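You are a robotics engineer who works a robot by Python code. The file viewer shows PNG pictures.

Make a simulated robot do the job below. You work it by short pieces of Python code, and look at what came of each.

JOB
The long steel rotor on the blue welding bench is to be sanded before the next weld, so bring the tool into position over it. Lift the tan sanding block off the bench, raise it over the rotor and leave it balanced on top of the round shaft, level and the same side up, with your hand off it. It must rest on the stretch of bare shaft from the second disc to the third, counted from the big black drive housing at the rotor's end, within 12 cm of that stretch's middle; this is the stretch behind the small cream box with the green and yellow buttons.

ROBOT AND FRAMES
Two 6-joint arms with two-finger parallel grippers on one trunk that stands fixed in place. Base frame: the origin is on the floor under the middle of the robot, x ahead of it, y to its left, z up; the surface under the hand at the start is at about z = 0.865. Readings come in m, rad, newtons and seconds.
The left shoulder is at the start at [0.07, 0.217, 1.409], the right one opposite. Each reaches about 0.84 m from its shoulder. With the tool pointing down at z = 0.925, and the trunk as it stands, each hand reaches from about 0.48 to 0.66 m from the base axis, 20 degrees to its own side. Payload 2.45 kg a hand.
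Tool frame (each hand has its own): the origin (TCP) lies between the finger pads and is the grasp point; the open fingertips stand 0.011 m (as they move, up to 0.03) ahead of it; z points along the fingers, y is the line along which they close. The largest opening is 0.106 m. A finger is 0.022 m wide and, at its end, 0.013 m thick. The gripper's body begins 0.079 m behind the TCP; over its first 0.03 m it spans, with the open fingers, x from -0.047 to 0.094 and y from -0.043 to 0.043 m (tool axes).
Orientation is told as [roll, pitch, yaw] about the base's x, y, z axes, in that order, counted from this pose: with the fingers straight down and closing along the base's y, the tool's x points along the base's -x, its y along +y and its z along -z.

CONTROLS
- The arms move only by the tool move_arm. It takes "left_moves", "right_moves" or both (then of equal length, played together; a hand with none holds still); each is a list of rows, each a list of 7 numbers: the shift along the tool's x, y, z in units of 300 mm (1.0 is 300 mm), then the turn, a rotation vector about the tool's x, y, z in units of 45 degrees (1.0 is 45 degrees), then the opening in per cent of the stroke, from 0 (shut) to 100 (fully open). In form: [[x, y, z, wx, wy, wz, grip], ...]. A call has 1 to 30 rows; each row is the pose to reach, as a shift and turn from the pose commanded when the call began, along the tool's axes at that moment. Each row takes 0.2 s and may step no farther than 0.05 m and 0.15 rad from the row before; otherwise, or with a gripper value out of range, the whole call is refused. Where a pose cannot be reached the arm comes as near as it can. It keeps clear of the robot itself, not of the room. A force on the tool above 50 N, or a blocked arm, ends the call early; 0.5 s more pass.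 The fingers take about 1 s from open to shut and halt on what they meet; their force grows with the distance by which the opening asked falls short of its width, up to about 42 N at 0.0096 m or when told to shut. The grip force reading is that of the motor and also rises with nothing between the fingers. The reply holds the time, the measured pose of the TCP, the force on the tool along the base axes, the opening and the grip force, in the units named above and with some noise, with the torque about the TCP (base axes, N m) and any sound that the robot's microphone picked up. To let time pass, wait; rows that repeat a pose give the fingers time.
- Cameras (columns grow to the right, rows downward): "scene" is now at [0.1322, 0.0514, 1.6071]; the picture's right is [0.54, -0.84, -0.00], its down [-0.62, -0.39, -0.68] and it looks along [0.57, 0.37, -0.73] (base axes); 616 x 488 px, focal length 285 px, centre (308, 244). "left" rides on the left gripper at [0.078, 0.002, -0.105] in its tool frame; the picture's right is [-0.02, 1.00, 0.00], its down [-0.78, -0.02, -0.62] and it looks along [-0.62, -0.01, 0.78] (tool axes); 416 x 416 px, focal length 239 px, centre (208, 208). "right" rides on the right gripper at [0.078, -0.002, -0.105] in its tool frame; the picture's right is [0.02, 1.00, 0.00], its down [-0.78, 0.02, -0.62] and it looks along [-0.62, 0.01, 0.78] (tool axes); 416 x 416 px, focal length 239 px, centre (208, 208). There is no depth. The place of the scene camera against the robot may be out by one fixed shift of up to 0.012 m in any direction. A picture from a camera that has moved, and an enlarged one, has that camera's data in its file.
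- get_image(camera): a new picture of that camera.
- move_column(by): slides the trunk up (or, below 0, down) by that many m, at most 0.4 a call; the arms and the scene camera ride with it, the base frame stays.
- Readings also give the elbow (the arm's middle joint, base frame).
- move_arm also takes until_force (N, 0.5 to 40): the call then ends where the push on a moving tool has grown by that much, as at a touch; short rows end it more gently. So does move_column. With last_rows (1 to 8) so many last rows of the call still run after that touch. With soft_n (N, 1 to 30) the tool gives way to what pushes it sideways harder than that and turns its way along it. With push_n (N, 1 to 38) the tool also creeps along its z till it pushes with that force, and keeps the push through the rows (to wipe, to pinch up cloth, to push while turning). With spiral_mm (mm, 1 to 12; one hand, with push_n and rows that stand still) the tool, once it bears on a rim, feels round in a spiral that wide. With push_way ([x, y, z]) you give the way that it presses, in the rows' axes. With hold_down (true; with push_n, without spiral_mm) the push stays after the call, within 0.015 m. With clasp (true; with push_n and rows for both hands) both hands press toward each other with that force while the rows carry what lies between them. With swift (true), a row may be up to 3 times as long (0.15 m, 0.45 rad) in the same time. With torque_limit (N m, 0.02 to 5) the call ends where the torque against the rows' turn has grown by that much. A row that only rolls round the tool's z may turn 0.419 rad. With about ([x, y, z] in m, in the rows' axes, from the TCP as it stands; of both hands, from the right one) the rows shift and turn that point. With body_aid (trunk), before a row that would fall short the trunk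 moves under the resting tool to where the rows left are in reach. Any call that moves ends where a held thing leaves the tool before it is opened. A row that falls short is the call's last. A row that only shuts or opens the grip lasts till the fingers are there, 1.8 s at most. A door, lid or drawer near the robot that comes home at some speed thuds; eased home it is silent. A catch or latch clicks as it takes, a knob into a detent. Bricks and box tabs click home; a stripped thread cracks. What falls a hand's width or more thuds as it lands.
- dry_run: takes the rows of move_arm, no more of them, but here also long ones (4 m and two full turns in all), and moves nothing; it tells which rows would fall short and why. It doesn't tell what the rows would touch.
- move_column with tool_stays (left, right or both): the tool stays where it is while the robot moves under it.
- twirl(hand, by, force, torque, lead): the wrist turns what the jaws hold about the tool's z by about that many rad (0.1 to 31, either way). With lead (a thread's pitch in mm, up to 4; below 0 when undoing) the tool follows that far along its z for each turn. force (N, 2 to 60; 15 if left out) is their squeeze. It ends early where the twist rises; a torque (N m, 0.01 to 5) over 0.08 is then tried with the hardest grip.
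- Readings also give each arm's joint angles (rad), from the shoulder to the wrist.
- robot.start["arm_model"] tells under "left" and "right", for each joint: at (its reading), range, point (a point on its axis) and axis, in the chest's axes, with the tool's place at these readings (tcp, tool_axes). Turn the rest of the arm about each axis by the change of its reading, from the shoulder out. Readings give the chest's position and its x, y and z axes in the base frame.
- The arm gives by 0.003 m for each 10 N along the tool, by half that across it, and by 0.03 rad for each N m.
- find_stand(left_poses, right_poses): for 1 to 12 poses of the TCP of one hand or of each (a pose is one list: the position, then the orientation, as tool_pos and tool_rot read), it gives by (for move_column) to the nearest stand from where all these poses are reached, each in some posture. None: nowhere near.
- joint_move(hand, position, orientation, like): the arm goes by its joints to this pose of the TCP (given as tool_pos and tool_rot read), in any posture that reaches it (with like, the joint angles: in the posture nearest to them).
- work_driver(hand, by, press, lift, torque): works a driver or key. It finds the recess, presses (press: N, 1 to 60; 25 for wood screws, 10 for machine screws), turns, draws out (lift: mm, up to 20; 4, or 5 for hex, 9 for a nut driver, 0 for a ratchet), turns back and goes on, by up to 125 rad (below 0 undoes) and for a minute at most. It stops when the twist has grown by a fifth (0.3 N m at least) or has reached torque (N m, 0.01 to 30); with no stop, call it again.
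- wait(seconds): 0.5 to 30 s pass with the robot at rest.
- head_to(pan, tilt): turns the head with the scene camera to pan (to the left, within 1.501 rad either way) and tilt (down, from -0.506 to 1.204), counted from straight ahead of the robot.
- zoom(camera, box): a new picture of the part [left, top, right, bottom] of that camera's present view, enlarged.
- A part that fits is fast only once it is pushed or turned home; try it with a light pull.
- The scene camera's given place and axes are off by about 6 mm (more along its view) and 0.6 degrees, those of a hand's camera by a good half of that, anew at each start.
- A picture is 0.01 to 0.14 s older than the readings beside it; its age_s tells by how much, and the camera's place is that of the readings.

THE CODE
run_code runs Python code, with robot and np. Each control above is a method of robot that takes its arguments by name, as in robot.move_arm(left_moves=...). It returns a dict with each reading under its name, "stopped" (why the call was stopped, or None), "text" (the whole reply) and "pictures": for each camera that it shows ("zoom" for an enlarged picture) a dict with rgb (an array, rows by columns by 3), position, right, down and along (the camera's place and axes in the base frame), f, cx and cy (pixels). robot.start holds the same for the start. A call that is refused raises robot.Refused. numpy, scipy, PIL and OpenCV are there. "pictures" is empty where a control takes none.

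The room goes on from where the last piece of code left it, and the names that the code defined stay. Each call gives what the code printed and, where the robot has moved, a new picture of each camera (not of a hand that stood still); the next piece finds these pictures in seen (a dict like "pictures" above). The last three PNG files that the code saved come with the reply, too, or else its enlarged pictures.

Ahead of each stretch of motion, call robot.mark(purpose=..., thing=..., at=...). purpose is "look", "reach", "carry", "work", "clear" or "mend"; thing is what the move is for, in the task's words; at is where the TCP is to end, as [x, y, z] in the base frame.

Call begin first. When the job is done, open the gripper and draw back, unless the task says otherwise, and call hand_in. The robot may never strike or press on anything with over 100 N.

Request:
begin()

```text
The code runs in /workdir/runs/start0.
time: 0.0
left_tool_pos: [0.366, 0.4829, 1.4943]
left_tool_rot: [0.0, -0.001, 0.0]
left_contact_force: [0.1, 0.2, 0.1]
left_torque: [0.0, -0.01, 0.0]
left_finger_gap: 0.1059
left_grasp_force: 0.0
left_joint angles: [0.209, 2.304, 0.0, 1.484, 2.288, -1.836, -0.068]
left_elbow: [0.0582, 0.4379, 1.6091]
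right_tool_pos: [0.6395, -0.2154, 1.153]
right_tool_rot: [-0.002, 0.002, 0.001]
right_contact_force: [0.1, -0.2, 0.1]
right_torque: [-0.02, 0.01, 0.0]
right_finger_gap: 0.1059
right_grasp_force: 0.0
right_joint angles: [0.965, 0.0, 0.0, 1.033, 0.0, -1.997, 0.0]
right_elbow: [0.3313, -0.2147, 1.2665]
trunk travel left (down, up): [-0.881, 0.059]
chest position: [0.0042, 0.0006, 1.408]
chest axes: [[1.0, 0.0, -0.003], [0.0, 1.0, -0.0013], [0.003, 0.0013, 1.0]]
head pan, tilt: [0.567, 0.82]
at 0 s; pictures: scene, right, left
```

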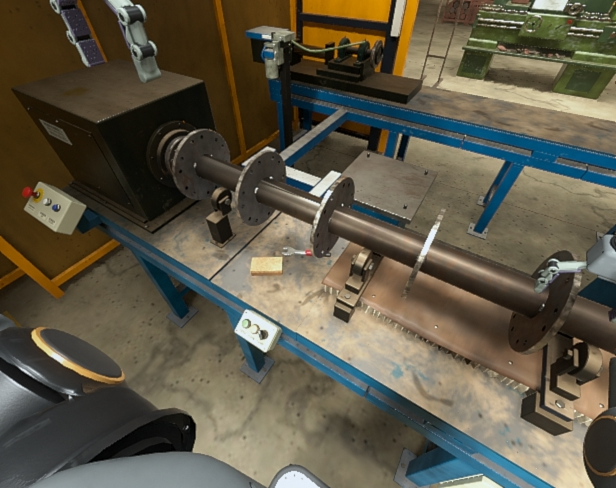

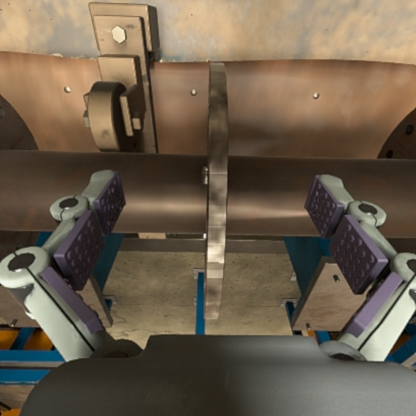

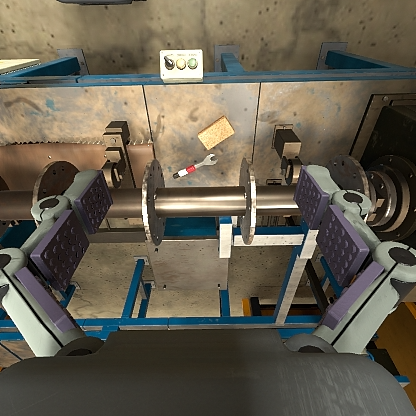

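```python
from PIL import Image
S=robot.start
print(S.keys())
for k,v in S['pictures'].items():
    print(k,{a:b for a,b in v.items() if a!='rgb'})
print(S['arm_model'])
z1=robot.zoom(camera='scene',box=[230,225,330,305])
z2=robot.zoom(camera='left',box=[170,100,250,180])
z3=robot.zoom(camera='left',box=[130,140,270,280])
for z in (z1,z2,z3): print({a:b for a,b in z['pictures']['zoom'].items() if a!='rgb'}, z['pictures']['zoom']['rgb'].shape)
```

```text
dict_keys(['stopped', 'text', 'time', 'left_tool_pos', 'left_tool_rot', 'left_contact_force', 'left_torque', 'left_finger_gap', 'left_grasp_force', 'left_joint angles', 'left_elbow', 'right_tool_pos', 'right_tool_rot', 'right_contact_force', 'right_torque', 'right_finger_gap', 'right_grasp_force', 'right_joint angles', 'right_elbow', 'trunk travel left (down, up)', 'chest position', 'chest axes', 'head pan, tilt', 'pictures', 'arm_model'])
scene {'position': array([0.1322, 0.0514, 1.6071]), 'right': array([ 5.371e-01, -8.435e-01, -5.000e-04]), 'down': array([-0.6192, -0.3938, -0.6793]), 'along': array([ 0.5728,  0.3652, -0.7338]), 'f': 285.3, 'cx': 308.0, 'cy': 244.0, 'age_s': 0.017}
right {'position': array([ 0.564 , -0.2165,  1.257 ]), 'right': array([-0.0213,  0.9998, -0.002 ]), 'down': array([0.7831, 0.0179, 0.6217]), 'along': array([ 0.6217,  0.0117, -0.7833]), 'f': 238.9, 'cx': 208.0, 'cy': 208.0, 'age_s': 0.041}
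left {'position': array([0.2884, 0.4841, 1.5993]), 'right': array([ 0.0216,  0.9998, -0.0013]), 'down': array([ 0.7826, -0.0161,  0.6222]), 'along': array([ 0.622 , -0.0144, -0.7828]), 'f': 238.9, 'cx': 208.0, 'cy': 208.0, 'age_s': 0.046}
{'left': {'at': [0.20996, 2.30366, 0.0, 1.48318, 2.28725, -1.83591, -0.06754], 'range': [[-1.15192, 2.96706], [-0.40143, 2.56563], [0.0, 0.0], [0.03491, 2.51327], [-2.86234, 2.86234], [-2.00713, 0.95993], [-3.00197, 3.00197]], 'point': [[0.0658, 0.1458, 0.0008], [0.0658, 0.2148, 0.0009], [0.0532, 0.2811, 0.0594], [0.0526, 0.4358, 0.2021], [0.1451, 0.4643, 0.2484], [0.3559, 0.4785, 0.3072], [0.3562, 0.4786, 0.2522]], 'axis': [[0.0, -1.0, -0.0013], [0.9774, -0.0003, 0.2113], [0.0, 0.0, 0.0], [0.1571, 0.67, -0.7256], [-0.9613, -0.0646, -0.2678], [0.0675, -0.9977, -0.0015], [-0.0059, -0.0019, 1.0]], 'slides': [False, False, False, False, False, False, False], 'tcp': [0.3571, 0.4789, 0.0902], 'tool_axes': [[-1.0, 0.0001, -0.0059], [0.0, 1.0, 0.0019], [0.0059, 0.0019, -1.0]]}, 'right': {'at': [0.96552, 0.0, 0.0, 1.03323, -0.00017, -1.99666, -0.0007], 'range': [[-1.15192, 2.96706], [-0.40143, 2.56563], [0.0, 0.0], [0.03491, 2.51327], [-2.86234, 2.86234], [-2.00713, 0.95993], [-3.00197, 3.00197]], 'point': [[0.0658, -0.1495, 0.0004], [0.0658, -0.2185, 0.0004], [0.1394, -0.2185, -0.0502], [0.3278, -0.2183, -0.1439], [0.4339, -0.2184, -0.1276], [0.6331, -0.2185, -0.0361], [0.6334, -0.2184, -0.0911]], 'axis': [[0.0, -1.0, -0.0013], [-0.5665, 0.0011, -0.8241], [0.0, 0.0, 0.0], [0.0, -1.0, -0.0013], [0.9086, -0.0006, 0.4177], [-0.0001, -1.0, -0.0011], [0.005, 0.0011, -1.0]], 'slides': [False, False, False, False, False, False, False], 'tcp': [0.6342, -0.2182, -0.2531], 'tool_axes': [[-1.0, -0.0006, -0.0051], [-0.0006, 1.0, 0.0011], [0.005, 0.0011, -1.0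]]}}
{'position': array([0.1322, 0.0514, 1.6071]), 'right': array([ 5.371e-01, -8.435e-01, -5.000e-04]), 'down': array([-0.6192, -0.3938, -0.6793]), 'along': array([ 0.5728,  0.3652, -0.7338]), 'f': 1740.6, 'cx': 478.8, 'cy': 115.9, 'age_s': 0.017} (488, 616, 3)
{'position': array([0.2884, 0.4841, 1.5993]), 'right': array([ 0.0216,  0.9998, -0.0013]), 'down': array([ 0.7826, -0.0161,  0.6222]), 'along': array([ 0.622 , -0.0144, -0.7828]), 'f': 1242.2, 'cx': 197.6, 'cy': 561.6, 'age_s': 0.046} (416, 416, 3)
{'position': array([0.2884, 0.4841, 1.5993]), 'right': array([ 0.0216,  0.9998, -0.0013]), 'down': array([ 0.7826, -0.0161,  0.6222]), 'along': array([ 0.622 , -0.0144, -0.7828]), 'f': 709.8, 'cx': 231.8, 'cy': 202.1, 'age_s': 0.046} (416, 416, 3)
at 0 s; pictures: 002_zoom.png, 003_zoom.png, 004_zoom.png
```

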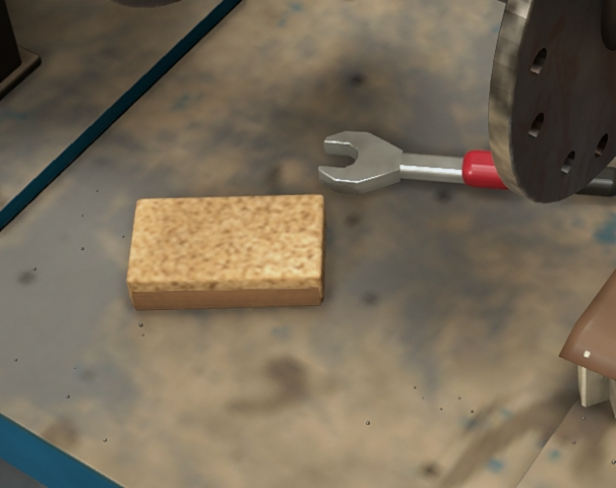

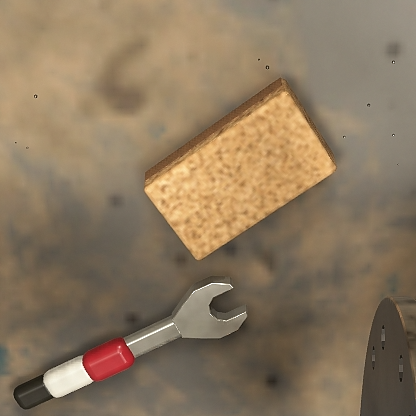

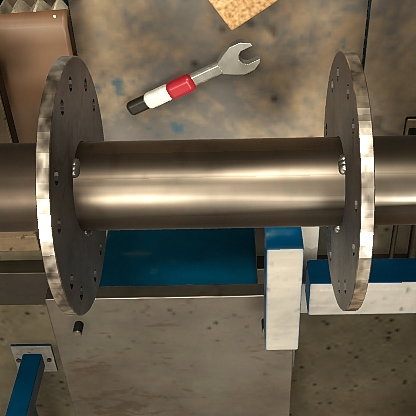

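```python
def ray(c,u,v):
    d=c['along']+c['right']*(u-c['cx'])/c['f']+c['down']*(v-c['cy'])/c['f']
    return np.array(c['position']),d/np.linalg.norm(d)
def tri(*rs):
    A=np.zeros((3,3));b=np.zeros(3)
    for o,d in rs:
        M=np.eye(3)-np.outer(d,d);A+=M;b+=M@o
    p=np.linalg.solve(A,b)
    return p,[float(np.linalg.norm(np.cross(p-o,d))) for o,d in rs]
def onz(c,u,v,z):
    o,d=ray(c,u,v);return o+d*(z-o[2])/d[2]
def proj(c,p):
    q=np.array(p)-c['position'];w=q@c['along']
    return np.array([c['cx']+c['f']*(q@c['right'])/w,c['cy']+c['f']*(q@c['down'])/w])
np.set_printoptions(precision=4,suppress=True)
A=z1['pictures']['zoom'];B=z2['pictures']['zoom'];C=z3['pictures']['zoom']
prs=[((137,199),(336,168)),((323,195),(198,261)),((322,281),(145,189)),((127,285),(286,89))]
P=[]
for a,b in prs:
    p,e=tri(ray(A,*a),ray(B,*b));P.append(p);print(p,e)
P=np.array(P);print(P.mean(0),[np.linalg.norm(P[i]-P[(i+1)%4]) for i in range(4)])
# specks on bench
for a,b in [((367,423),(35,96)),((141,325),(267,67)),((82,248),(368,105))]:
    print(tri(ray(A,*a),ray(B,*b)))
z4=robot.zoom(camera='scene',box=[225,140,365,260])
z5=robot.zoom(camera='scene',box=[0,40,360,330])
z6=robot.zoom(camera='scene',box=[243,248,291,286])
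```

```text
[0.576  0.5645 0.8388] [0.00441656782003684, 0.00441656782003688]
[0.6373 0.477  0.8369] [0.004284543455752692, 0.004284543455752839]
[0.5906 0.4443 0.8297] [0.004402415088605301, 0.004402415088605377]
[0.5287 0.5328 0.8322] [0.004753568726566423, 0.004753568726566322]
[0.5831 0.5046 0.8344] [np.float64(0.10681486123304713), np.float64(0.05747198581719785), np.float64(0.10800177485989963), np.float64(0.057282948605739306)]
(array([0.5373, 0.3774, 0.8101]), [0.004241972194955299, 0.004241972194955082])
(array([0.5228, 0.5221, 0.809 ]), [0.004558537902081699, 0.004558537902081668])
(array([0.5463, 0.5857, 0.811 ]), [0.004905518666746965, 0.0049055186667469105])
at 0 s; pictures: 005_zoom.png, 006_zoom.png, 007_zoom.png
```

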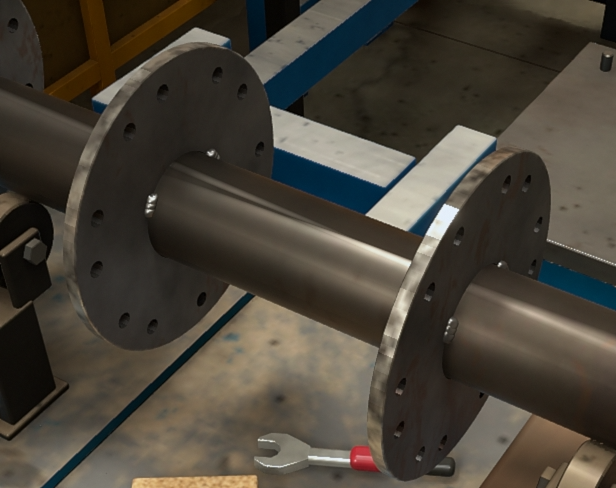

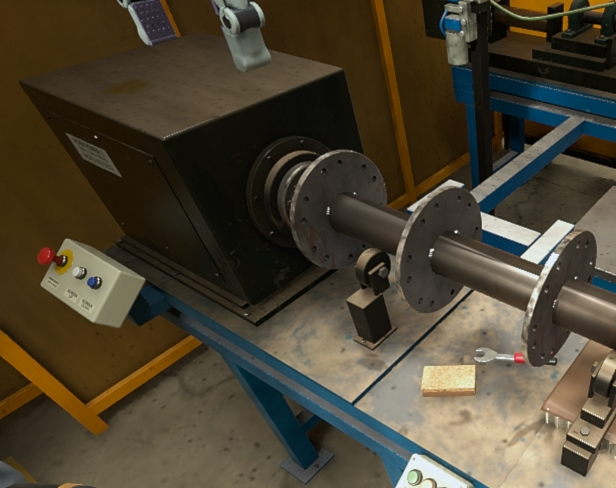

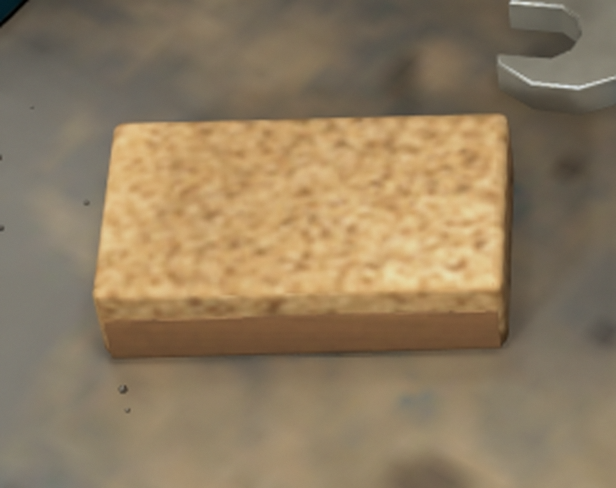

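```python
from scipy.optimize import least_squares
from scipy.spatial.transform import Rotation as Rot
D=z4['pictures']['zoom'];Rr=S['pictures']['right'];L0=S['pictures']['left'];S0=S['pictures']['scene']
edges=[(C,100,142),(C,320,138),(C,100,230),(C,320,226),(D,240,170),(D,400,231),(D,180,264),(D,360,339)]
def ld(r,p,ax):
    o,d=r;n=np.cross(d,ax);n/=np.linalg.norm(n);return (p-o)@n
def f(x):
    p=np.array([x[0],0.46,x[1]]);ax=np.array([x[3],1,0]);ax/=np.linalg.norm(ax)
    return [abs(ld(ray(*e),p,ax))-x[2] for e in edges]
r=least_squares(f,[0.72,1.0,0.04,0]);print(r.x,r.fun)
edges+= [(Rr,150,154),(Rr,280,157),(Rr,150,232),(Rr,280,235)]
r=least_squares(f,[0.72,1.0,0.04,0]);print(r.x,r.fun)
# weld tacks on disc 2
print(tri(ray(D,151,206),ray(C,342,165)))
print(tri(ray(D,213,154),ray(C,337,229)))
# wrench end
print(tri(ray(D,454,466),ray(C,129,108)))
z7=robot.zoom(camera='scene',box=[470,200,616,440])
z8=robot.zoom(camera='left',box=[0,0,416,416])
z9=robot.zoom(camera='scene',box=[0,200,616,488])
```

```text
[ 0.739   1.001   0.0462 -0.0063] [ 0.0007 -0.0004 -0.0001  0.0004 -0.0004  0.      0.0008 -0.0011]
[ 0.7288  1.0131  0.0461 -0.0109] [-0.0007 -0.0026 -0.0006  0.0007 -0.0022 -0.0023  0.0009 -0.0004  0.0024
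  0.0005  0.0011  0.0033]
(array([0.6628, 0.577 , 1.0691]), [0.004692742107080332, 0.004692742107080263])
(array([0.7397, 0.5772, 1.071 ]), [0.003362355647200148, 0.0033623556472000297])
(array([0.7485, 0.3439, 0.8219]), [0.0024797036910924686, 0.002479703691092347])
at 0 s; pictures: 008_zoom.png, 009_zoom.png, 010_zoom.png
```

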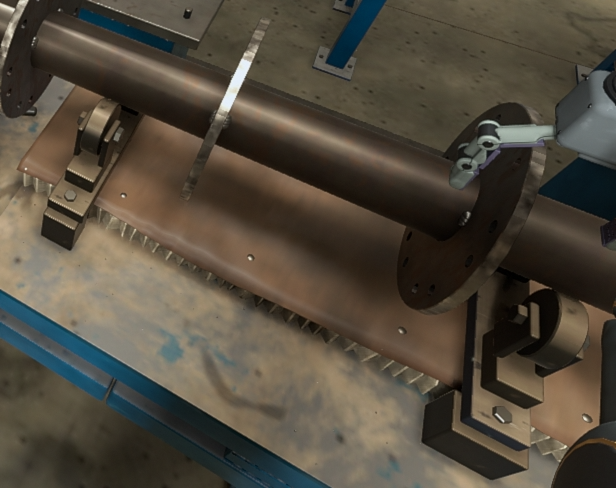

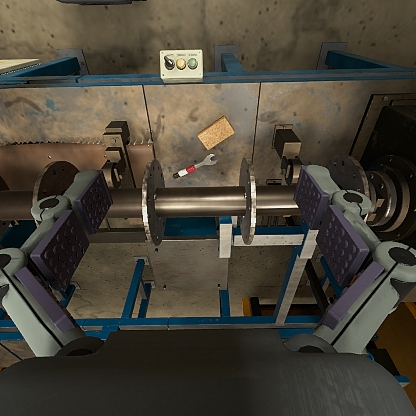

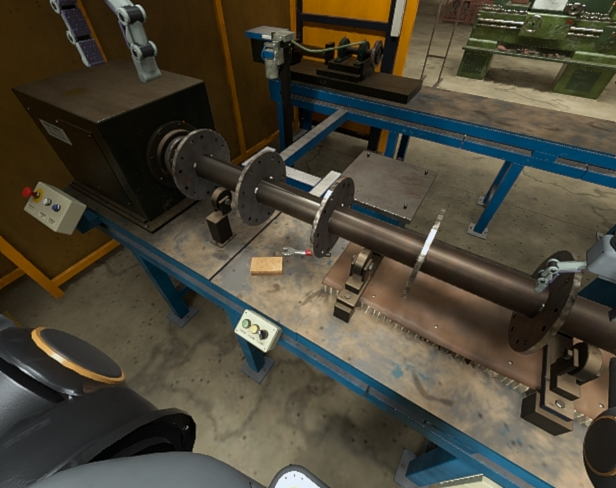

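```python
AM=S['arm_model']
R0=np.diag([-1.,1,-1])
def rpy2R(rpy): return Rot.from_euler('xyz',rpy).as_matrix()@R0
def R2rpy(R): return Rot.from_matrix(R@R0.T).as_euler('xyz')
def fk(side,q,chest,cax=None,pts=False):
    m=AM[side];T=np.eye(4);out=[]
    for i in range(7):
        p=np.array(m['point'][i]);out.append((T@np.r_[p,1])[:3])
        a=np.array(m['axis'][i])
        if np.linalg.norm(a)<.5: continue
        Rm=Rot.from_rotvec(a/np.linalg.norm(a)*(q[i]-m['at'][i])).as_matrix()
        Ti=np.eye(4);Ti[:3,:3]=Rm;Ti[:3,3]=p-Rm@p;T=T@Ti
    Cx=np.array(S['chest axes'] if cax is None else cax).T
    pos=Cx@(T@np.r_[m['tcp'],1])[:3]+chest;R=Cx@T[:3,:3]@np.array(m['tool_axes']).T
    if pts: return pos,R,[Cx@o+chest for o in out]
    return pos,R
ch0=np.array(S['chest position'])
print(fk('left',S['left_joint angles'],ch0));print(fk('right',S['right_joint angles'],ch0))
idx=[0,1,3,4,5,6]
def ik1(side,p,R,chest,q0):
    rg=np.array(AM[side]['range'])[idx]
    def f(x):
        q=np.zeros(7);q[idx]=x;pp,RR=fk(side,q,chest)
        return np.r_[pp-p,0.2*Rot.from_matrix(RR@R.T).as_rotvec()]
    x0=np.clip(np.array(q0)[idx],rg[:,0]+1e-4,rg[:,1]-1e-4)
    r=least_squares(f,x0,bounds=(rg[:,0],rg[:,1]),max_nfev=60)
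    q=np.zeros(7);q[idx]=r.x;return q,np.linalg.norm(r.fun)
rng=np.random.default_rng(0)
def ikall(side,p,R,chest,n=14):
    rg=np.array(AM[side]['range']);sol=[]
    for k in range(n):
        q,e=ik1(side,p,R,chest,rng.uniform(rg[:,0],rg[:,1]))
        if e<1e-3 and not any(np.abs(q-s).max()<.05 for s in sol): sol.append(q)
    return sol
def Rtool(head,t,top=True):
    h=np.radians(head);t=np.radians(t);d=np.array([np.cos(h),np.sin(h),0]);up=np.array([0,0,1.])
    z=d*np.sin(t)-up*np.cos(t);x=d*np.cos(t)+up*np.sin(t)
    if not top:x=-x
    return np.c_[x,np.cross(z,x),z]
import time
t0=time.time()
ch=ch0+[0,0,-0.29]
for top in (True,False):
  for t in (35,):
    print('top',top,'t',t)
    print(' pick',ikall('left',np.array([.583,.505,.83]),Rtool(-55,t,top),ch))
    for hd in (0,15):
        print(' place',hd,ikall('left',np.array([.73,.45,1.075]),Rtool(hd,t,top),ch))
print(time.time()-t0)
for t in (25,30,35,40,45):
    ps=[[.583,.505,.83,*R2rpy(Rtool(-55,t))],[.73,.45,1.075,*R2rpy(Rtool(0,t))],[.73,.45,1.11,*R2rpy(Rtool(0,t))]]
    print(t,robot.find_stand(left_poses=[[float(a) for a in p] for p in ps])['text'])
```

```text
(array([0.3616, 0.4793, 1.4962]), array([[-1.    ,  0.0012,  0.0014],
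       [ 0.0013,  1.    ,  0.0003],
       [-0.0014,  0.0003, -1.    ]]))
(array([ 0.6374, -0.2179,  1.1529]), array([[-1.    ,  0.    ,  0.0009],
       [ 0.    ,  1.    , -0.    ],
       [-0.001 , -0.    , -1.    ]]))
top True t 35
 pick [array([ 0.8148,  0.7782,  0.    ,  0.7292,  1.1178, -1.638 ,  1.6855])]
 place 0 [array([ 1.3981,  0.4352,  0.    ,  0.7366,  0.3022, -1.5726,  2.824 ])]
 place 15 []
top False t 35
 pick [array([ 0.8149,  0.778 ,  0.    ,  0.7293,  1.1177, -1.6381, -1.4559])]
 place 0 [array([ 1.3988,  0.4351,  0.    ,  0.7354,  0.3018, -1.5722, -0.3179])]
 place 15 [array([ 1.3565,  0.3854,  0.    ,  0.8238,  0.1318, -1.5831, -0.0471])]
2.1523993015289307
25 by: None
30 by: None
35 by: None
40 by: None
45 by: None
at 0 s; pictures: scene
```

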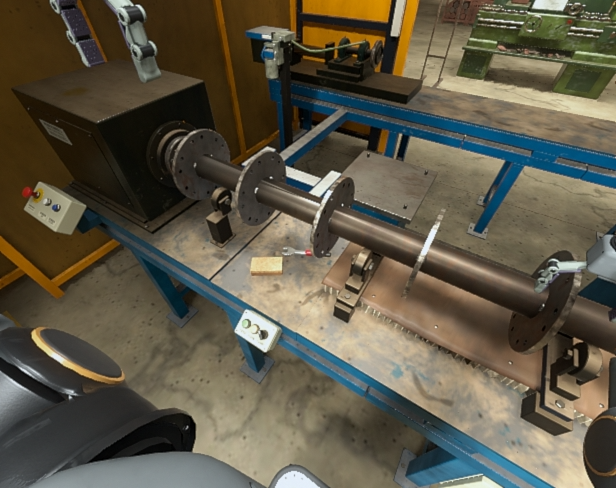

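```python
def pose(p,R): return [float(a) for a in [*p,*R2rpy(R)]]
for top in (True,False):
  for t in (0,20,35,45):
    a=pose([.583,.505,.83],Rtool(-55,t,top));b=pose([.73,.45,1.075],Rtool(0,t,top))
    print(top,t,np.round(a,2),robot.find_stand(left_poses=[a])['text'],'|',robot.find_stand(left_poses=[b])['text'],'|',robot.find_stand(left_poses=[a,b])['text'])
m=AM['left'];pt=np.array(m['point']);print(np.linalg.norm(pt[3]-pt[1]),np.linalg.norm(pt[5]-pt[3]),np.linalg.norm(pt[5]-m['tcp']))
for q4 in (0.035,0.2,0.4,0.6,0.73,1.0):
    _,_,o=fk('left',[1,0,0,q4,0,0,0],ch0,pts=True);print(q4,np.linalg.norm(o[5]-o[1]))
```

```text
True 0 [0.58 0.5  0.83 0.   0.   2.18] by: None | by: None | by: None
True 20 [ 0.58  0.5   0.83 -0.    0.35  2.18] by: -0.3 | by: None | by: None
True 35 [0.58 0.5  0.83 0.   0.61 2.18] by: -0.4 | by: -0.1 | by: None
True 45 [0.58 0.5  0.83 0.   0.79 2.18] by: None | by: -0.2 | by: None
False 0 [ 0.58  0.5   0.83  0.    0.   -0.96] by: None | by: None | by: None
False 20 [ 0.58  0.5   0.83  0.   -0.35 -0.96] by: -0.3 | by: None | by: None
False 35 [ 0.58  0.5   0.83 -0.   -0.61 -0.96] by: -0.4 | by: -0.1 | by: None
False 45 [ 0.58  0.5   0.83 -0.   -0.79 -0.96] by: None | by: -0.2 | by: None
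0.29915995721352817 0.3238212315460492 0.21700368660462888
0.035 0.6211070600828654
0.2 0.6229629588892641
0.4 0.619541134813728
0.6 0.6099390023999438
0.73 0.6004265512746957
1.0 0.5726406638134779
at 0 s; pictures: scene
```

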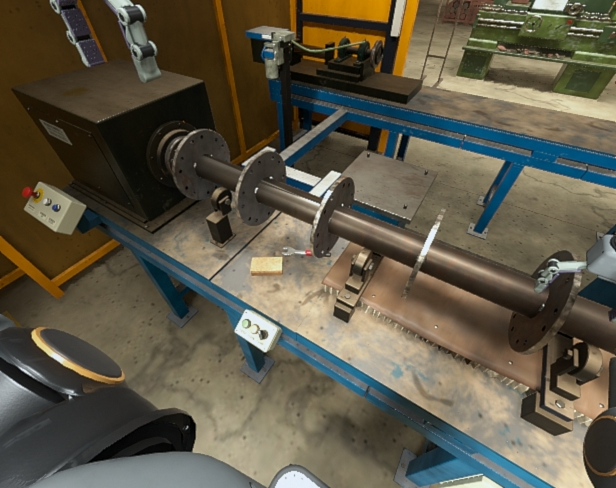

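```python
def rows_to(p0,Ra,poses,grips):
    out=[]
    for (p,R),g in zip(poses,grips):
        out.append([float(a) for a in [*(Ra.T@(p-p0)/0.3),*(Rot.from_matrix(Ra.T@R).as_rotvec()/(np.pi/4)),g]])
    return out
def ease(n): 
    s=np.arange(1,n+1)/n;return 0.5-0.5*np.cos(np.pi*s)
def slerp(Ra,Rb,s): return Ra@Rot.from_rotvec(s*Rot.from_matrix(Ra.T@Rb).as_rotvec()).as_matrix()
def bez(P,s):
    P=[np.array(p,float) for p in P]
    while len(P)>1: P=[a+(b-a)*s for a,b in zip(P[:-1],P[1:])]
    return P[0]
pr0=np.array(S['right_tool_pos']);Rr0=rpy2R(S['right_tool_rot'])
pr1=np.array([0.61,-0.2154,1.51]);Rr1=Rtool(0,64,False)
ps=[(bez([pr0,pr1],s),slerp(Rr0,Rr1,s)) for s in ease(14)]
rowsR=rows_to(pr0,Rr0,ps,[100]*14)
q=np.array(S['right_joint angles'])
for p,R in ps:
    q,e=ik1('right',p,R,ch0,q);print(p,q,round(e,4),fk('right',q,ch0,pts=True)[2][3])
print(robot.dry_run(right_moves=rowsR)['text'])
# left
G=np.array([.583,.505,.83]);Rg=Rtool(-55,35)
pre=G+[-0.035,0.0,0.11]
qs=ikall('left',pre+[0,0,0.30],Rg,ch0);print(qs)
q0=np.array(S['left_joint angles'])
if qs:
  for s in np.linspace(0,1,9):
    p,R,o=fk('left',q0+(qs[0]-q0)*s,ch0,pts=True);print(round(s,2),p,'elbow',o[3],'wrist',o[5])
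print('box right',onz(S0,470,478,0.82),onz(L0,38,60,0.82))
print('roller',tri(ray(S0,221,200),ray(L0,291,172)), 'housing', onz(S0,95,122,1.2),onz(S0,150,232,0.82),'edge',onz(L0,208,78,0.82))
```

```text
[ 0.6391 -0.2154  1.1575] [ 0.969  -0.006   0.      1.0405 -0.0059 -1.9974  0.0014] 0.0 [ 0.3321 -0.2161  1.2643]
[ 0.638  -0.2154  1.1707] [ 0.9509 -0.0062  0.      1.1135 -0.0064 -2.0071  0.0011] 0.0022 [ 0.3294 -0.216   1.2596]
[ 0.6363 -0.2154  1.1919] [ 0.9246 -0.0067  0.      1.2212 -0.0073 -2.0071  0.0006] 0.0077 [ 0.3254 -0.2159  1.2528]
[ 0.6339 -0.2154  1.2202] [ 0.8937 -0.0075  0.      1.3593 -0.0086 -2.0071 -0.0002] 0.0123 [ 0.3205 -0.2157  1.245 ]
[ 0.6311 -0.2154  1.2541] [ 0.8723 -0.0085  0.      1.5001 -0.0102 -2.0071 -0.0013] 0.0147 [ 0.3169 -0.2154  1.2397]
[ 0.628  -0.2154  1.2918] [ 0.8691 -0.0096  0.      1.6245 -0.0118 -2.0071 -0.0024] 0.0144 [ 0.3164 -0.215   1.2389]
[ 0.6248 -0.2154  1.3315] [ 0.8854 -0.0105  0.      1.7252 -0.0129 -2.0071 -0.0034] 0.0119 [ 0.3191 -0.2147  1.243 ]
[ 0.6215 -0.2154  1.3712] [ 0.9182 -0.0111  0.      1.8007 -0.0132 -2.0071 -0.004 ] 0.0075 [ 0.3244 -0.2146  1.2512]
[ 0.6184 -0.2154  1.4089] [ 0.9619 -0.0111  0.      1.8531 -0.0127 -2.0071 -0.0042] 0.0019 [ 0.331  -0.2146  1.2625]
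[ 0.6156 -0.2154  1.4428] [ 0.9967 -0.0114  0.      1.8938 -0.0126 -1.9841 -0.0044] 0.0 [ 0.3359 -0.2145  1.2716]
[ 0.6132 -0.2154  1.4711] [ 1.0232 -0.0118  0.      1.9227 -0.0128 -1.9508 -0.0046] 0.0 [ 0.3395 -0.2144  1.2787]
[ 0.6115 -0.2154  1.4923] [ 1.0439 -0.012   0.      1.9399 -0.0128 -1.9222 -0.0047] 0.0 [ 0.3421 -0.2143  1.2843]
[ 0.6104 -0.2154  1.5055] [ 1.0571 -0.0121  0.      1.9487 -0.0127 -1.9028 -0.0047] 0.0 [ 0.3437 -0.2143  1.2879]
[ 0.61   -0.2154  1.51  ] [ 1.0616 -0.0121  0.      1.9514 -0.0127 -1.8959 -0.0048] 0.0 [ 0.3442 -0.2143  1.2892]
right hand would fall short: row 3, 4, 5, 6, 7, 8, 9, 10, 11, 12, 13, 14 (row 3: joint 5 at its end (1 is at the shoulder); short by 0.022 m and 0.07 rad; another posture of the arm reaches the last pose; with body_aid the robot looks for a place from which the rows are in reach)
[array([ 0.7746,  0.9538,  0.    ,  1.0637,  1.3185, -1.8258,  1.9472])]
0.0 [0.3616 0.4793 1.4962] elbow [0.0576 0.4366 1.6095] wrist [0.3614 0.4792 1.7132]
0.12 [0.367  0.5171 1.4791] elbow [0.0545 0.4669 1.5696] wrist [0.3465 0.5295 1.6948]
0.25 [0.3765 0.5487 1.4537] elbow [0.0584 0.4901 1.5263] wrist [0.3384 0.5736 1.6658]
0.38 [0.3912 0.5717 1.4213] elbow [0.0696 0.5055 1.4816] wrist [0.3388 0.6094 1.6285]
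0.5 [0.412  0.5843 1.3842] elbow [0.0879 0.5126 1.4376] wrist [0.3487 0.635  1.5855]
0.62 [0.4391 0.5848 1.3447] elbow [0.1125 0.5113 1.3964] wrist [0.3684 0.6486 1.5397]
0.75 [0.4718 0.5721 1.3056] elbow [0.1424 0.5016 1.3597] wrist [0.3973 0.6489 1.4944]
0.88 [0.5088 0.5454 1.2699] elbow [0.176  0.4837 1.3292] wrist [0.4341 0.6352 1.4528]
1.0 [0.548 0.505 1.24 ] elbow [0.2116 0.4582 1.306 ] wrist [0.4766 0.607  1.4177]
box right [ 0.3577 -0.2148  0.82  ] [0.3697 0.0062 0.82  ]
roller (array([0.6309, 0.7153, 0.9972]), [0.007856686540672623, 0.007856686540672614]) housing [0.5335 1.1206 1.2   ] [0.4687 0.9992 0.82  ] edge [0.4247 0.4802 0.82  ]
at 0 s; pictures: scene
```

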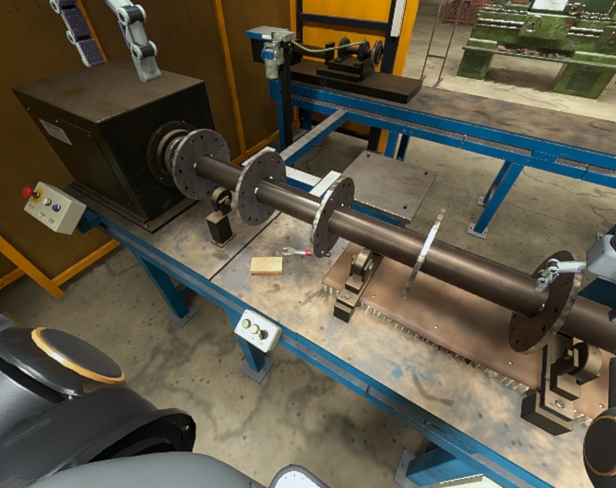

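```python
qa=np.array(S['right_joint angles']);qb=np.array([1.10,0,0,1.85,0,-1.80,0])
pa,Ra=fk('right',qa,ch0)
ps=[fk('right',qa+(qb-qa)*s,ch0) for s in ease(13)]
rowsR=rows_to(pa,Ra,ps,[100]*13)
for p,R in ps: print(p,R2rpy(R))
print(fk('right',qb,ch0+[0,0,-.3],pts=True))
print(robot.dry_run(right_moves=rowsR)['text'])
def stepchk(rows):
    r=np.vstack([np.zeros(7),np.array(rows)])
    dp=np.linalg.norm(np.diff(r[:,:3],axis=0),axis=1)*.3
    Rs=Rot.from_rotvec(r[:,3:6]*np.pi/4);dr=(Rs[:-1].inv()*Rs[1:]).magnitude()
    return dp.max(),dr.max()
print(stepchk(rowsR))
```

```text
[ 0.6398 -0.2179  1.1577] [-0.     -0.0177 -0.    ]
[ 0.6465 -0.2179  1.1719] [-0.     -0.0668 -0.    ]
[ 0.6562 -0.2179  1.1954] [-0.     -0.1454 -0.    ]
[ 0.6666 -0.2179  1.2275] [-0.     -0.2491 -0.    ]
[ 0.6755 -0.2179  1.2667] [-0.     -0.3717 -0.    ]
[ 0.6808 -0.2179  1.311 ] [-0.     -0.5062 -0.    ]
[ 0.6811 -0.2179  1.3573] [-0.     -0.6447 -0.    ]
[ 0.6764 -0.2179  1.4023] [-0.     -0.7792 -0.    ]
[ 0.6676 -0.2179  1.443 ] [-0.     -0.9018 -0.    ]
[ 0.6569 -0.2179  1.4767] [-0.     -1.0055 -0.    ]
[ 0.6469 -0.2179  1.5016] [-0.     -1.0842 -0.    ]
[ 0.6397 -0.2179  1.5169] [-0.     -1.1333 -0.    ]
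[ 0.6372 -0.2179  1.522 ] [-0.   -1.15 -0.  ]
(array([ 0.6372, -0.2179,  1.222 ]), array([[-0.4085,  0.0001,  0.9127],
       [ 0.    ,  1.    , -0.    ],
       [-0.9128, -0.    , -0.4086]]), [array([ 0.07  , -0.1489,  1.1084]), array([ 0.07  , -0.2179,  1.1085]), array([ 0.1496, -0.218 ,  1.068 ]), array([ 0.3486, -0.2179,  0.9998]), array([ 0.3973, -0.218 ,  1.0955]), array([ 0.4391, -0.2179,  1.3107]), array([ 0.4893, -0.2179,  1.2882])])
every row is in reach
(np.float64(0.046308281031606675), np.float64(0.13849664529424413))
at 0 s; pictures: scene
```

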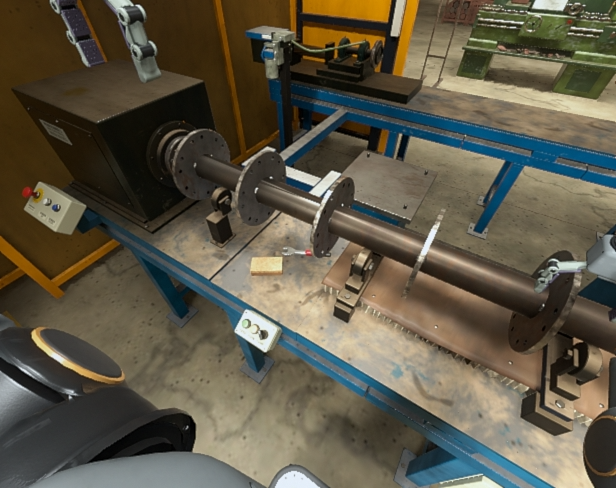

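```python
pre=G+[-0.06,-0.02,0.11]
qs=ikall('left',pre+[0,0,0.30],Rg,ch0);print(qs)
assert qs and qs[0][5]>-1.97
robot.mark(purpose='clear',thing='idle right hand, up off the rotor before the trunk sinks',at=[0.639,-0.215,1.522])
r=robot.move_arm(right_moves=rowsR);print(r['text'])
assert r['stopped'] is None
rR=r
robot.mark(purpose='reach',thing='tan sanding block',at=[float(a) for a in pre+[0,0,0.30]])
r=robot.joint_move(hand='left',position=[float(a) for a in pre+[0,0,0.30]],orientation=[float(a) for a in R2rpy(Rg)],like=[float(a) for a in qs[0]]);print(r['text'])
r1=r
```

```text
[array([ 0.5501,  1.0947,  0.    ,  1.2812,  1.5463, -1.7184,  2.0649])]
time: 3.9
left_tool_pos: [0.3661, 0.4828, 1.4943]
left_tool_rot: [-0.002, 0.0, 0.0]
left_contact_force: [0.8, 0.6, -0.6]
left_torque: [0.03, 0.02, -0.02]
left_finger_gap: 0.1059
left_grasp_force: 0.0
left_joint angles: [0.206, 2.306, 0.0, 1.48, 2.29, -1.836, -0.07]
left_elbow: [0.0578, 0.4366, 1.6091]
right_tool_pos: [0.6394, -0.2163, 1.5211]
right_tool_rot: [0.0, -1.145, 0.0]
right_contact_force: [0.2, 0.1, -0.1]
right_torque: [0.02, 0.01, 0.01]
right_finger_gap: 0.1059
right_grasp_force: 0.0
right_joint angles: [1.101, 0.003, 0.0, 1.854, 0.003, -1.81, 0.002]
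right_elbow: [0.3485, -0.2147, 1.304]
right joints allow a turn about the tool's z of: [2.967, -2.967]
trunk travel left (down, up): [-0.881, 0.059]
chest position: [0.0038, 0.0003, 1.4081]
chest axes: [[1.0, 0.0, -0.0027], [0.0, 1.0, -0.0011], [0.0027, 0.0011, 1.0]]
head pan, tilt: [0.567, 0.82]
time: 7.5
left_tool_pos: [0.5222, 0.4853, 1.2399]
left_tool_rot: [0.005, 0.609, 2.188]
left_contact_force: [-0.7, 0.1, 0.6]
left_torque: [-0.02, 0.0, -0.02]
left_finger_gap: 0.1059
left_grasp_force: 0.1
left_joint angles: [0.517, 1.124, 0.0, 1.312, 1.583, -1.698, 2.086]
left_elbow: [0.1598, 0.4855, 1.309]
right_tool_pos: [0.6389, -0.2167, 1.5212]
right_tool_rot: [0.0, -1.145, 0.0]
right_contact_force: [-0.7, -0.5, -0.4]
right_torque: [0.02, 0.01, 0.04]
right_finger_gap: 0.1059
right_grasp_force: 0.0
right_joint angles: [1.103, 0.005, 0.0, 1.857, 0.005, -1.813, 0.003]
right_elbow: [0.3485, -0.2147, 1.304]
trunk travel left (down, up): [-0.881, 0.059]
chest position: [0.0042, 0.0008, 1.4077]
chest axes: [[1.0, 0.0, -0.003], [0.0, 1.0, -0.0014], [0.003, 0.0014, 1.0]]
head pan, tilt: [0.567, 0.82]
at 8 s; pictures: scene, right, left
```

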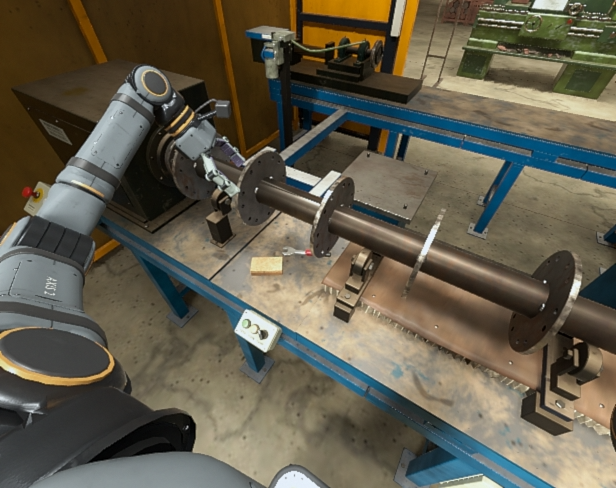

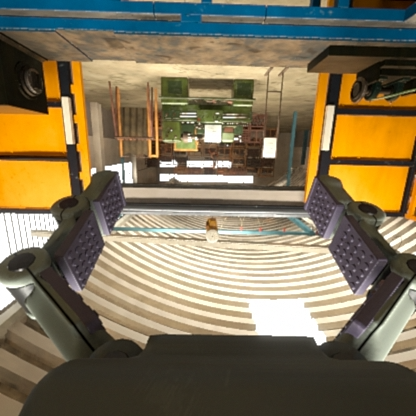

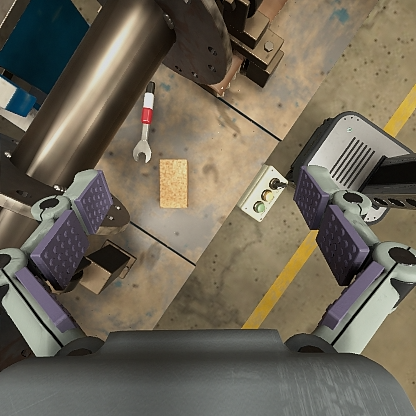

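```python
L1=seen['left'];print({a:b for a,b in L1.items() if a!='rgb'})
E=robot.zoom(camera='left',box=[135,145,215,225])['pictures']['zoom']
F=robot.zoom(camera='left',box=[0,0,208,208])['pictures']['zoom']
H=robot.zoom(camera='left',box=[0,140,140,280])['pictures']['zoom']
```

```text
{'position': array([0.5234, 0.4816, 1.3696]), 'right': array([-0.8269, -0.5623, -0.0089]), 'down': array([-0.5617,  0.8251,  0.0612]), 'along': array([-0.027 ,  0.0556, -0.998 ]), 'f': 238.9, 'cx': 208.0, 'cy': 208.0, 'age_s': 0.036}
at 8 s; pictures: 049_zoom.png, 050_zoom.png, 051_zoom.png
```

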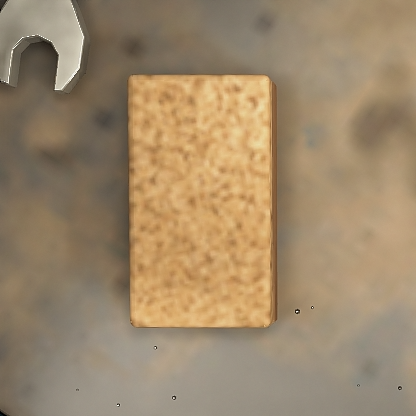

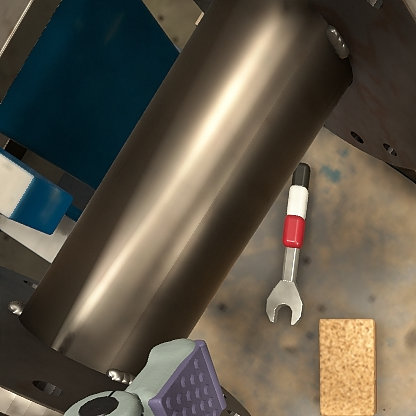

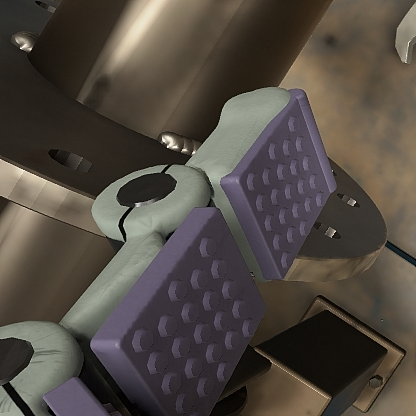

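```python
cE=[(130,327),(129,75),(270,75),(270,327)]
for (a,b),e in zip(prs,cE):
    print(tri(ray(B,*b),ray(E,*e)),tri(ray(A,*a),ray(E,*e)))
for a,b,e in [((141,325),(267,67),(297,311)),((82,248),(368,105),(174,398))]:
    print(tri(ray(B,*b),ray(E,*e)),tri(ray(A,*a),ray(E,*e)))
edges=[(C,100,142),(C,320,138),(C,100,230),(C,320,226),(F,180,53),(F,60,248),(F,320,130),(F,200,318)]
r=least_squares(f,[0.72,1.0,0.04,0]);print(r.x,r.fun)
print('disc2 front edge',onz(H,387,235,1.04),onz(H,375,262,1.04),'disc3',onz(L1,228,70,1.04))
```

```text
(array([0.6039, 0.5748, 0.783 ]), [0.005898763611490147, 0.005898763611490406]) (array([0.5964, 0.5821, 0.8053]), [0.007951932725687168, 0.007951932725687266])
(array([0.6756, 0.4787, 0.7645]), [0.003686433949890187, 0.003686433949890161]) (array([0.6566, 0.4872, 0.8118]), [0.00857583032634931, 0.00857583032634963])
(array([0.6185, 0.4421, 0.7706]), [0.002373677331757074, 0.0023736773317570253]) (array([0.6059, 0.4517, 0.8077]), [0.008192787577180833, 0.008192787577180923])
(array([0.5498, 0.5388, 0.7837]), [0.0044328870021869, 0.004432887002186699]) (array([0.544 , 0.5462, 0.8032]), [0.00762178115095421, 0.007621781150954319])
(array([0.5447, 0.5278, 0.7539]), [0.00442470521582459, 0.004424705215824845]) (array([0.5385, 0.5353, 0.7788]), [0.007891971105914062, 0.007891971105913866])
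(array([0.5697, 0.596 , 0.7608]), [0.005457479485616131, 0.005457479485616017]) (array([0.5643, 0.6037, 0.7767]), [0.007853476071127146, 0.007853476071127158])
[ 0.7666  0.9666  0.0515 -0.0004] [-0.0012 -0.0011 -0.0035 -0.004   0.0037  0.0037  0.001   0.0013]
disc2 front edge [0.5952 0.5736 1.04  ] [0.5929 0.5874 1.04  ] disc3 [0.5961 0.3324 1.04  ]
at 8 s; pictures: none, as the robot has not moved
```

```python
import cv2
def zm(cam,box): return robot.zoom(camera=cam,box=box)['pictures']['zoom']
I1=zm('left',[228,155,298,225]);I2=zm('scene',[210,290,310,370])
def crop(c,box,k):
    l,t,rr,b=box;im=cv2.resize(c['rgb'][t:b,l:rr],None,fx=k,fy=k,interpolation=cv2.INTER_CUBIC)
    d=dict(c);d['rgb']=im;d['f']=c['f']*k;d['cx']=(c['cx']-l)*k;d['cy']=(c['cy']-t)*k;return d
I3=crop(L0,[150,40,214,92],8)
for n,i in (('a',I1),('b',I2),('c',I3)): Image.fromarray(i['rgb']).save(n+'.png')
```

```text
at 8 s; pictures: a.png, b.png, c.png
```

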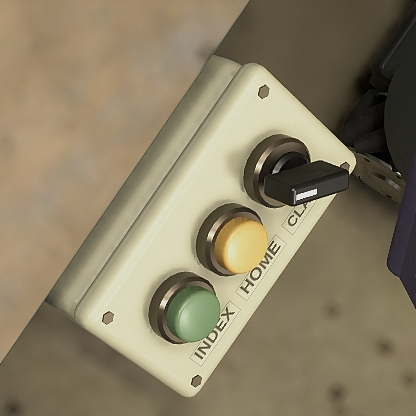

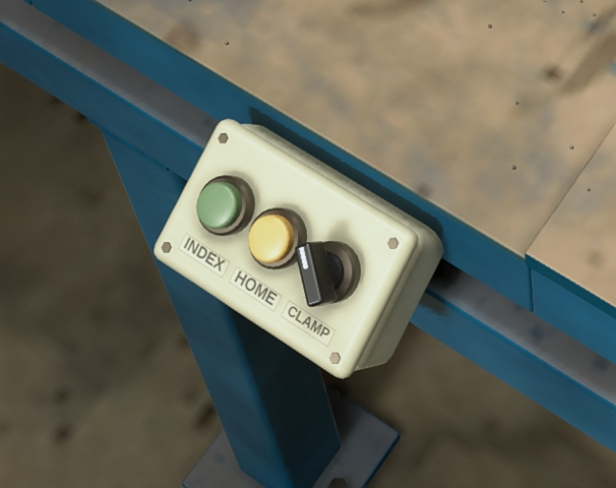

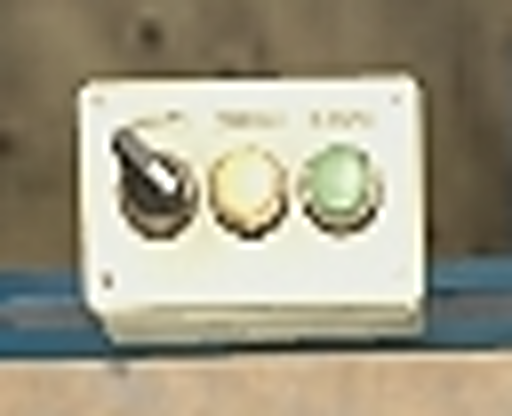

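```python
def tag(cs,cam,view):
    for c in cs: c['cam']=cam;c['view']=view
Z7=z7['pictures']['zoom'];Z6=z6['pictures']['zoom']
tag([A,D,S0,I2,Z7,Z6],'scene','S0');tag([B,C,L0,I3],'left','L0');tag([E,F,H,I1,L1],'left','L1');tag([Rr],'right','R0')
obs={}
for i,((a,b),e) in enumerate(zip(prs,cE)): obs['top%d'%i]=[(A,*a),(B,*b),(E,*e)]
obs['b1']=[(A,141,325),(B,267,67),(E,297,311)]
obs['b2']=[(A,82,248),(B,368,105),(E,174,398)]
obs['b3']=[(A,122,235),(B,344,137),(E,155,348)]
obs['b4']=[(A,367,423),(B,35,96)]
obs['b5']=[(A,143,335),(B,258.5,59),(E,312,307.5)]
obs['s1']=[(I1,263.5,91.5),(I2,392.5,243),(I3,107,279)]
obs['s2']=[(I1,108,317.5),(I2,223,138),(I3,400,273)]
obs['s3']=[(I1,196,381),(I2,166,247),(I3,396,99)]
obs['s4']=[(I1,346,167),(I2,335,357.5),(I3,99,101)]
obs['wend']=[(D,454,466),(C,129,108),(F,303,164)]
obs['wj']=[(A,320,170),(B,229,280),(E,62,90)]
obs['r1']=[(Rr,316,96),(Z7,402,330)];obs['r2']=[(Rr,68,89),(Z7,586,418)];obs['r3']=[(Rr,119,35),(Z7,502,414)]
obs.pop('wj')
edges=[(C,100,142),(C,320,138),(C,100,230),(C,320,226),(D,240,170),(D,400,231),(D,180,264),(D,360,339),(Rr,150,154),(Rr,280,157),(Rr,150,232),(Rr,280,235),(F,180,53),(F,60,248),(F,320,130),(F,200,318)]
def corr(c,par):
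    d=dict(c);M=np.c_[c['right'],c['down'],c['along']]
    x=par[c['cam']]+par.get(c['view'],np.zeros(6))
    d['position']=c['position']+M@x[:3];M2=M@Rot.from_rotvec(x[3:]).as_matrix()
    d['right'],d['down'],d['along']=M2.T;return d
def BA(obs,edges,verbose=True,vs=(0.001,0.002)):
    cams=['scene','left','right'];views=sorted({o[0]['view'] for v in obs.values() for o in v}|{e[0]['view'] for e in edges})
    names=list(obs);keys=cams+views
    x0=np.r_[np.zeros(6*len(keys)),np.concatenate([tri(*[ray(*o) for o in obs[n]])[0] for n in names]),0.73,1.01,0.046,0]
    sg={'scene':(0.006,0.008),'left':(0.003,0.006),'right':(0.003,0.006)}
    def un(x):
        par={k:x[6*i:6*i+6] for i,k in enumerate(keys)}
        pts=dict(zip(names,x[6*len(keys):-4].reshape(-1,3)));return par,pts,x[-4:]
    def fun(x):
        par,pts,sh=un(x);res=[];cc={}
        def g(c):
            if id(c) not in cc: cc[id(c)]=corr(c,par)
            return cc[id(c)]
        for n in names:
            for c,u,v in obs[n]:
                res+=list((proj(g(c),pts[n])-[u+.5,v+.5])/max(1.0,c['f']*0.001))
        ax=np.array([sh[3],1,0]);p=np.array([sh[0],0.46,sh[1]])
        for c,u,v in edges: res.append((abs(ld(ray(g(c),u+.5,v+.5),p,ax))-sh[2])/0.001)
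        for k in keys:
            a,b=sg.get(k,vs);res+=list(par[k][:3]/a)+list(par[k][3:]/b)
        for pre_ in ('top','b'):
            zs=np.array([pts[n][2] for n in names if n.startswith(pre_)]);res+=list((zs-zs.mean())/0.0007)
        return np.array(res)
    r=least_squares(fun,x0,x_scale=0.01,loss='soft_l1');par,pts,sh=un(r.x)
    cov=np.linalg.inv(r.jac.T@r.jac);_,sp,ss=un(np.sqrt(np.diag(cov)))
    if verbose:
        print('cost',r.cost,len(r.fun),np.abs(r.fun).max())
        for k in keys: print(k,par[k])
        for n in names: print(n,pts[n],sp[n])
        print('shaft',sh,ss)
    return par,pts,sh
par,pts,sh=BA(obs,edges)
```

```text
cost 98.1366119498382 161 80.55826205390628
scene [ 0.0018 -0.0227  0.0086 -0.0114  0.0038 -0.0003]
left [ 0.0006  0.0009  0.0004 -0.006   0.0085 -0.0005]
right [-0.0022 -0.0015 -0.0014 -0.0031 -0.0001 -0.0027]
L0 [ 0.0001 -0.      0.0001 -0.0003  0.0004  0.0001]
L1 [ 0.      0.0001 -0.0001 -0.0002  0.0002 -0.0002]
R0 [-0.0002 -0.0002 -0.0001 -0.0003 -0.     -0.0003]
S0 [ 0.     -0.0002  0.0001 -0.0004  0.0002 -0.    ]
top0 [0.5915 0.5732 0.8292] [0.0021 0.0017 0.0047]
top1 [0.6522 0.4834 0.8293] [0.0022 0.0016 0.0047]
top2 [0.6021 0.4491 0.829 ] [0.002  0.0015 0.0047]
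top3 [0.5412 0.539  0.829 ] [0.0019 0.0016 0.0047]
b1 [0.5359 0.5287 0.8041] [0.0019 0.0016 0.0048]
b2 [0.5602 0.5934 0.8041] [0.0021 0.0017 0.0048]
b3 [0.5802 0.5793 0.8042] [0.0021 0.0017 0.0048]
b4 [0.551  0.3829 0.8043] [0.0019 0.0017 0.0048]
b5 [0.5311 0.5234 0.804 ] [0.0019 0.0016 0.0047]
s1 [0.4248 0.3546 0.7989] [0.0017 0.0017 0.0047]
s2 [0.4244 0.4635 0.799 ] [0.0017 0.0016 0.0048]
s3 [0.3725 0.4634 0.7668] [0.0018 0.0017 0.0052]
s4 [0.3723 0.3539 0.7671] [0.0017 0.0018 0.005 ]
wend [0.7669 0.3496 0.8121] [0.0032 0.002  0.0057]
r1 [ 0.6027 -0.1436  1.0786] [0.0033 0.0032 0.0041]
r2 [ 0.6458 -0.4149  0.8923] [0.0057 0.0078 0.0122]
r3 [ 0.5806 -0.3189  0.9238] [0.0038 0.0053 0.0091]
shaft [ 0.7185  1.0378  0.0437 -0.0005] [0.0042 0.0056 0.0007 0.005 ]
at 8 s; pictures: none, as the robot has not moved
```

```python
obs['r1']=[(Rr,193,92),(Z7,402,330)];obs['r4']=[(Rr,316,96),(Z7,250,258)]
par,pts,sh=BA(obs,edges)
```

```text
cost 12.808108964812682 165 1.7918926172412588
scene [ 0.0031 -0.0071  0.0068  0.0024  0.0036  0.004 ]
left [ 0.0011  0.0006  0.0004 -0.006   0.007   0.0011]
right [-0.0009 -0.0002 -0.0008  0.001  -0.0011 -0.004 ]
L0 [ 0.0001  0.     -0.0001 -0.0003  0.0002  0.0002]
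L1 [ 0.0001  0.0001  0.0001 -0.0001  0.0003 -0.0001]
R0 [-0.0001 -0.     -0.0001  0.0001 -0.0001 -0.0004]
S0 [ 0.0001 -0.0001  0.0001  0.0001  0.0002  0.0002]
top0 [0.5922 0.5732 0.8276] [0.0021 0.0017 0.0044]
top1 [0.6528 0.4829 0.8277] [0.0022 0.0015 0.0044]
top2 [0.6025 0.4486 0.8274] [0.0019 0.0015 0.0044]
top3 [0.5416 0.5389 0.8274] [0.0019 0.0016 0.0044]
b1 [0.5362 0.5285 0.8027] [0.0019 0.0016 0.0044]
b2 [0.5608 0.5934 0.8029] [0.002  0.0017 0.0045]
b3 [0.5807 0.5792 0.803 ] [0.0021 0.0017 0.0045]
b4 [0.5507 0.3823 0.8029] [0.0019 0.0016 0.0044]
b5 [0.5314 0.5233 0.8027] [0.0019 0.0016 0.0044]
s1 [0.4245 0.354  0.796 ] [0.0016 0.0017 0.0044]
s2 [0.4243 0.4634 0.7965] [0.0017 0.0016 0.0044]
s3 [0.3724 0.4634 0.7646] [0.0018 0.0018 0.0048]
s4 [0.3719 0.3535 0.7646] [0.0017 0.0018 0.0047]
wend [0.7675 0.3485 0.8106] [0.003  0.0019 0.0053]
r1 [ 0.6517 -0.2391  0.8651] [0.0043 0.0038 0.0069]
r2 [ 0.6508 -0.4255  0.8702] [0.0051 0.0064 0.0091]
r3 [ 0.5814 -0.3245  0.9076] [0.0036 0.0043 0.0066]
r4 [ 0.6526 -0.0507  0.8603] [0.004  0.003  0.0056]
shaft [ 0.7204  1.0347  0.044  -0.0011] [0.0037 0.0049 0.0006 0.0047]
at 8 s; pictures: none, as the robot has not moved
```

```python
robot.mark(purpose='reach',thing='tan sanding block',at=[0.522,0.485,0.89])
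r=robot.move_column(by=-0.35);print(r['text']);r2=r
```

```text
time: 12.3
left_tool_pos: [0.5232, 0.4846, 0.8902]
left_tool_rot: [0.005, 0.609, 2.188]
left_contact_force: [0.0, -0.1, 0.2]
left_torque: [-0.02, 0.01, 0.03]
left_finger_gap: 0.1059
left_grasp_force: 0.0
left_joint angles: [0.524, 1.119, 0.0, 1.311, 1.576, -1.702, 2.086]
left_elbow: [0.1637, 0.4834, 0.9639]
right_tool_pos: [0.6381, -0.216, 1.1727]
right_tool_rot: [0.0, -1.147, 0.0]
right_contact_force: [-0.4, 0.6, -0.6]
right_torque: [0.01, -0.02, -0.01]
right_finger_gap: 0.1059
right_grasp_force: 0.1
right_joint angles: [1.105, 0.005, 0.0, 1.854, 0.005, -1.81, 0.003]
right_elbow: [0.3479, -0.216, 0.9514]
trunk travel left (down, up): [-0.531, 0.409]
chest position: [0.0039, 0.0015, 1.0595]
chest axes: [[1.0, 0.0, -0.0032], [0.0, 1.0, -0.0013], [0.0032, 0.0013, 1.0]]
head pan, tilt: [0.567, 0.82]
at 12 s; pictures: scene, right, left
```

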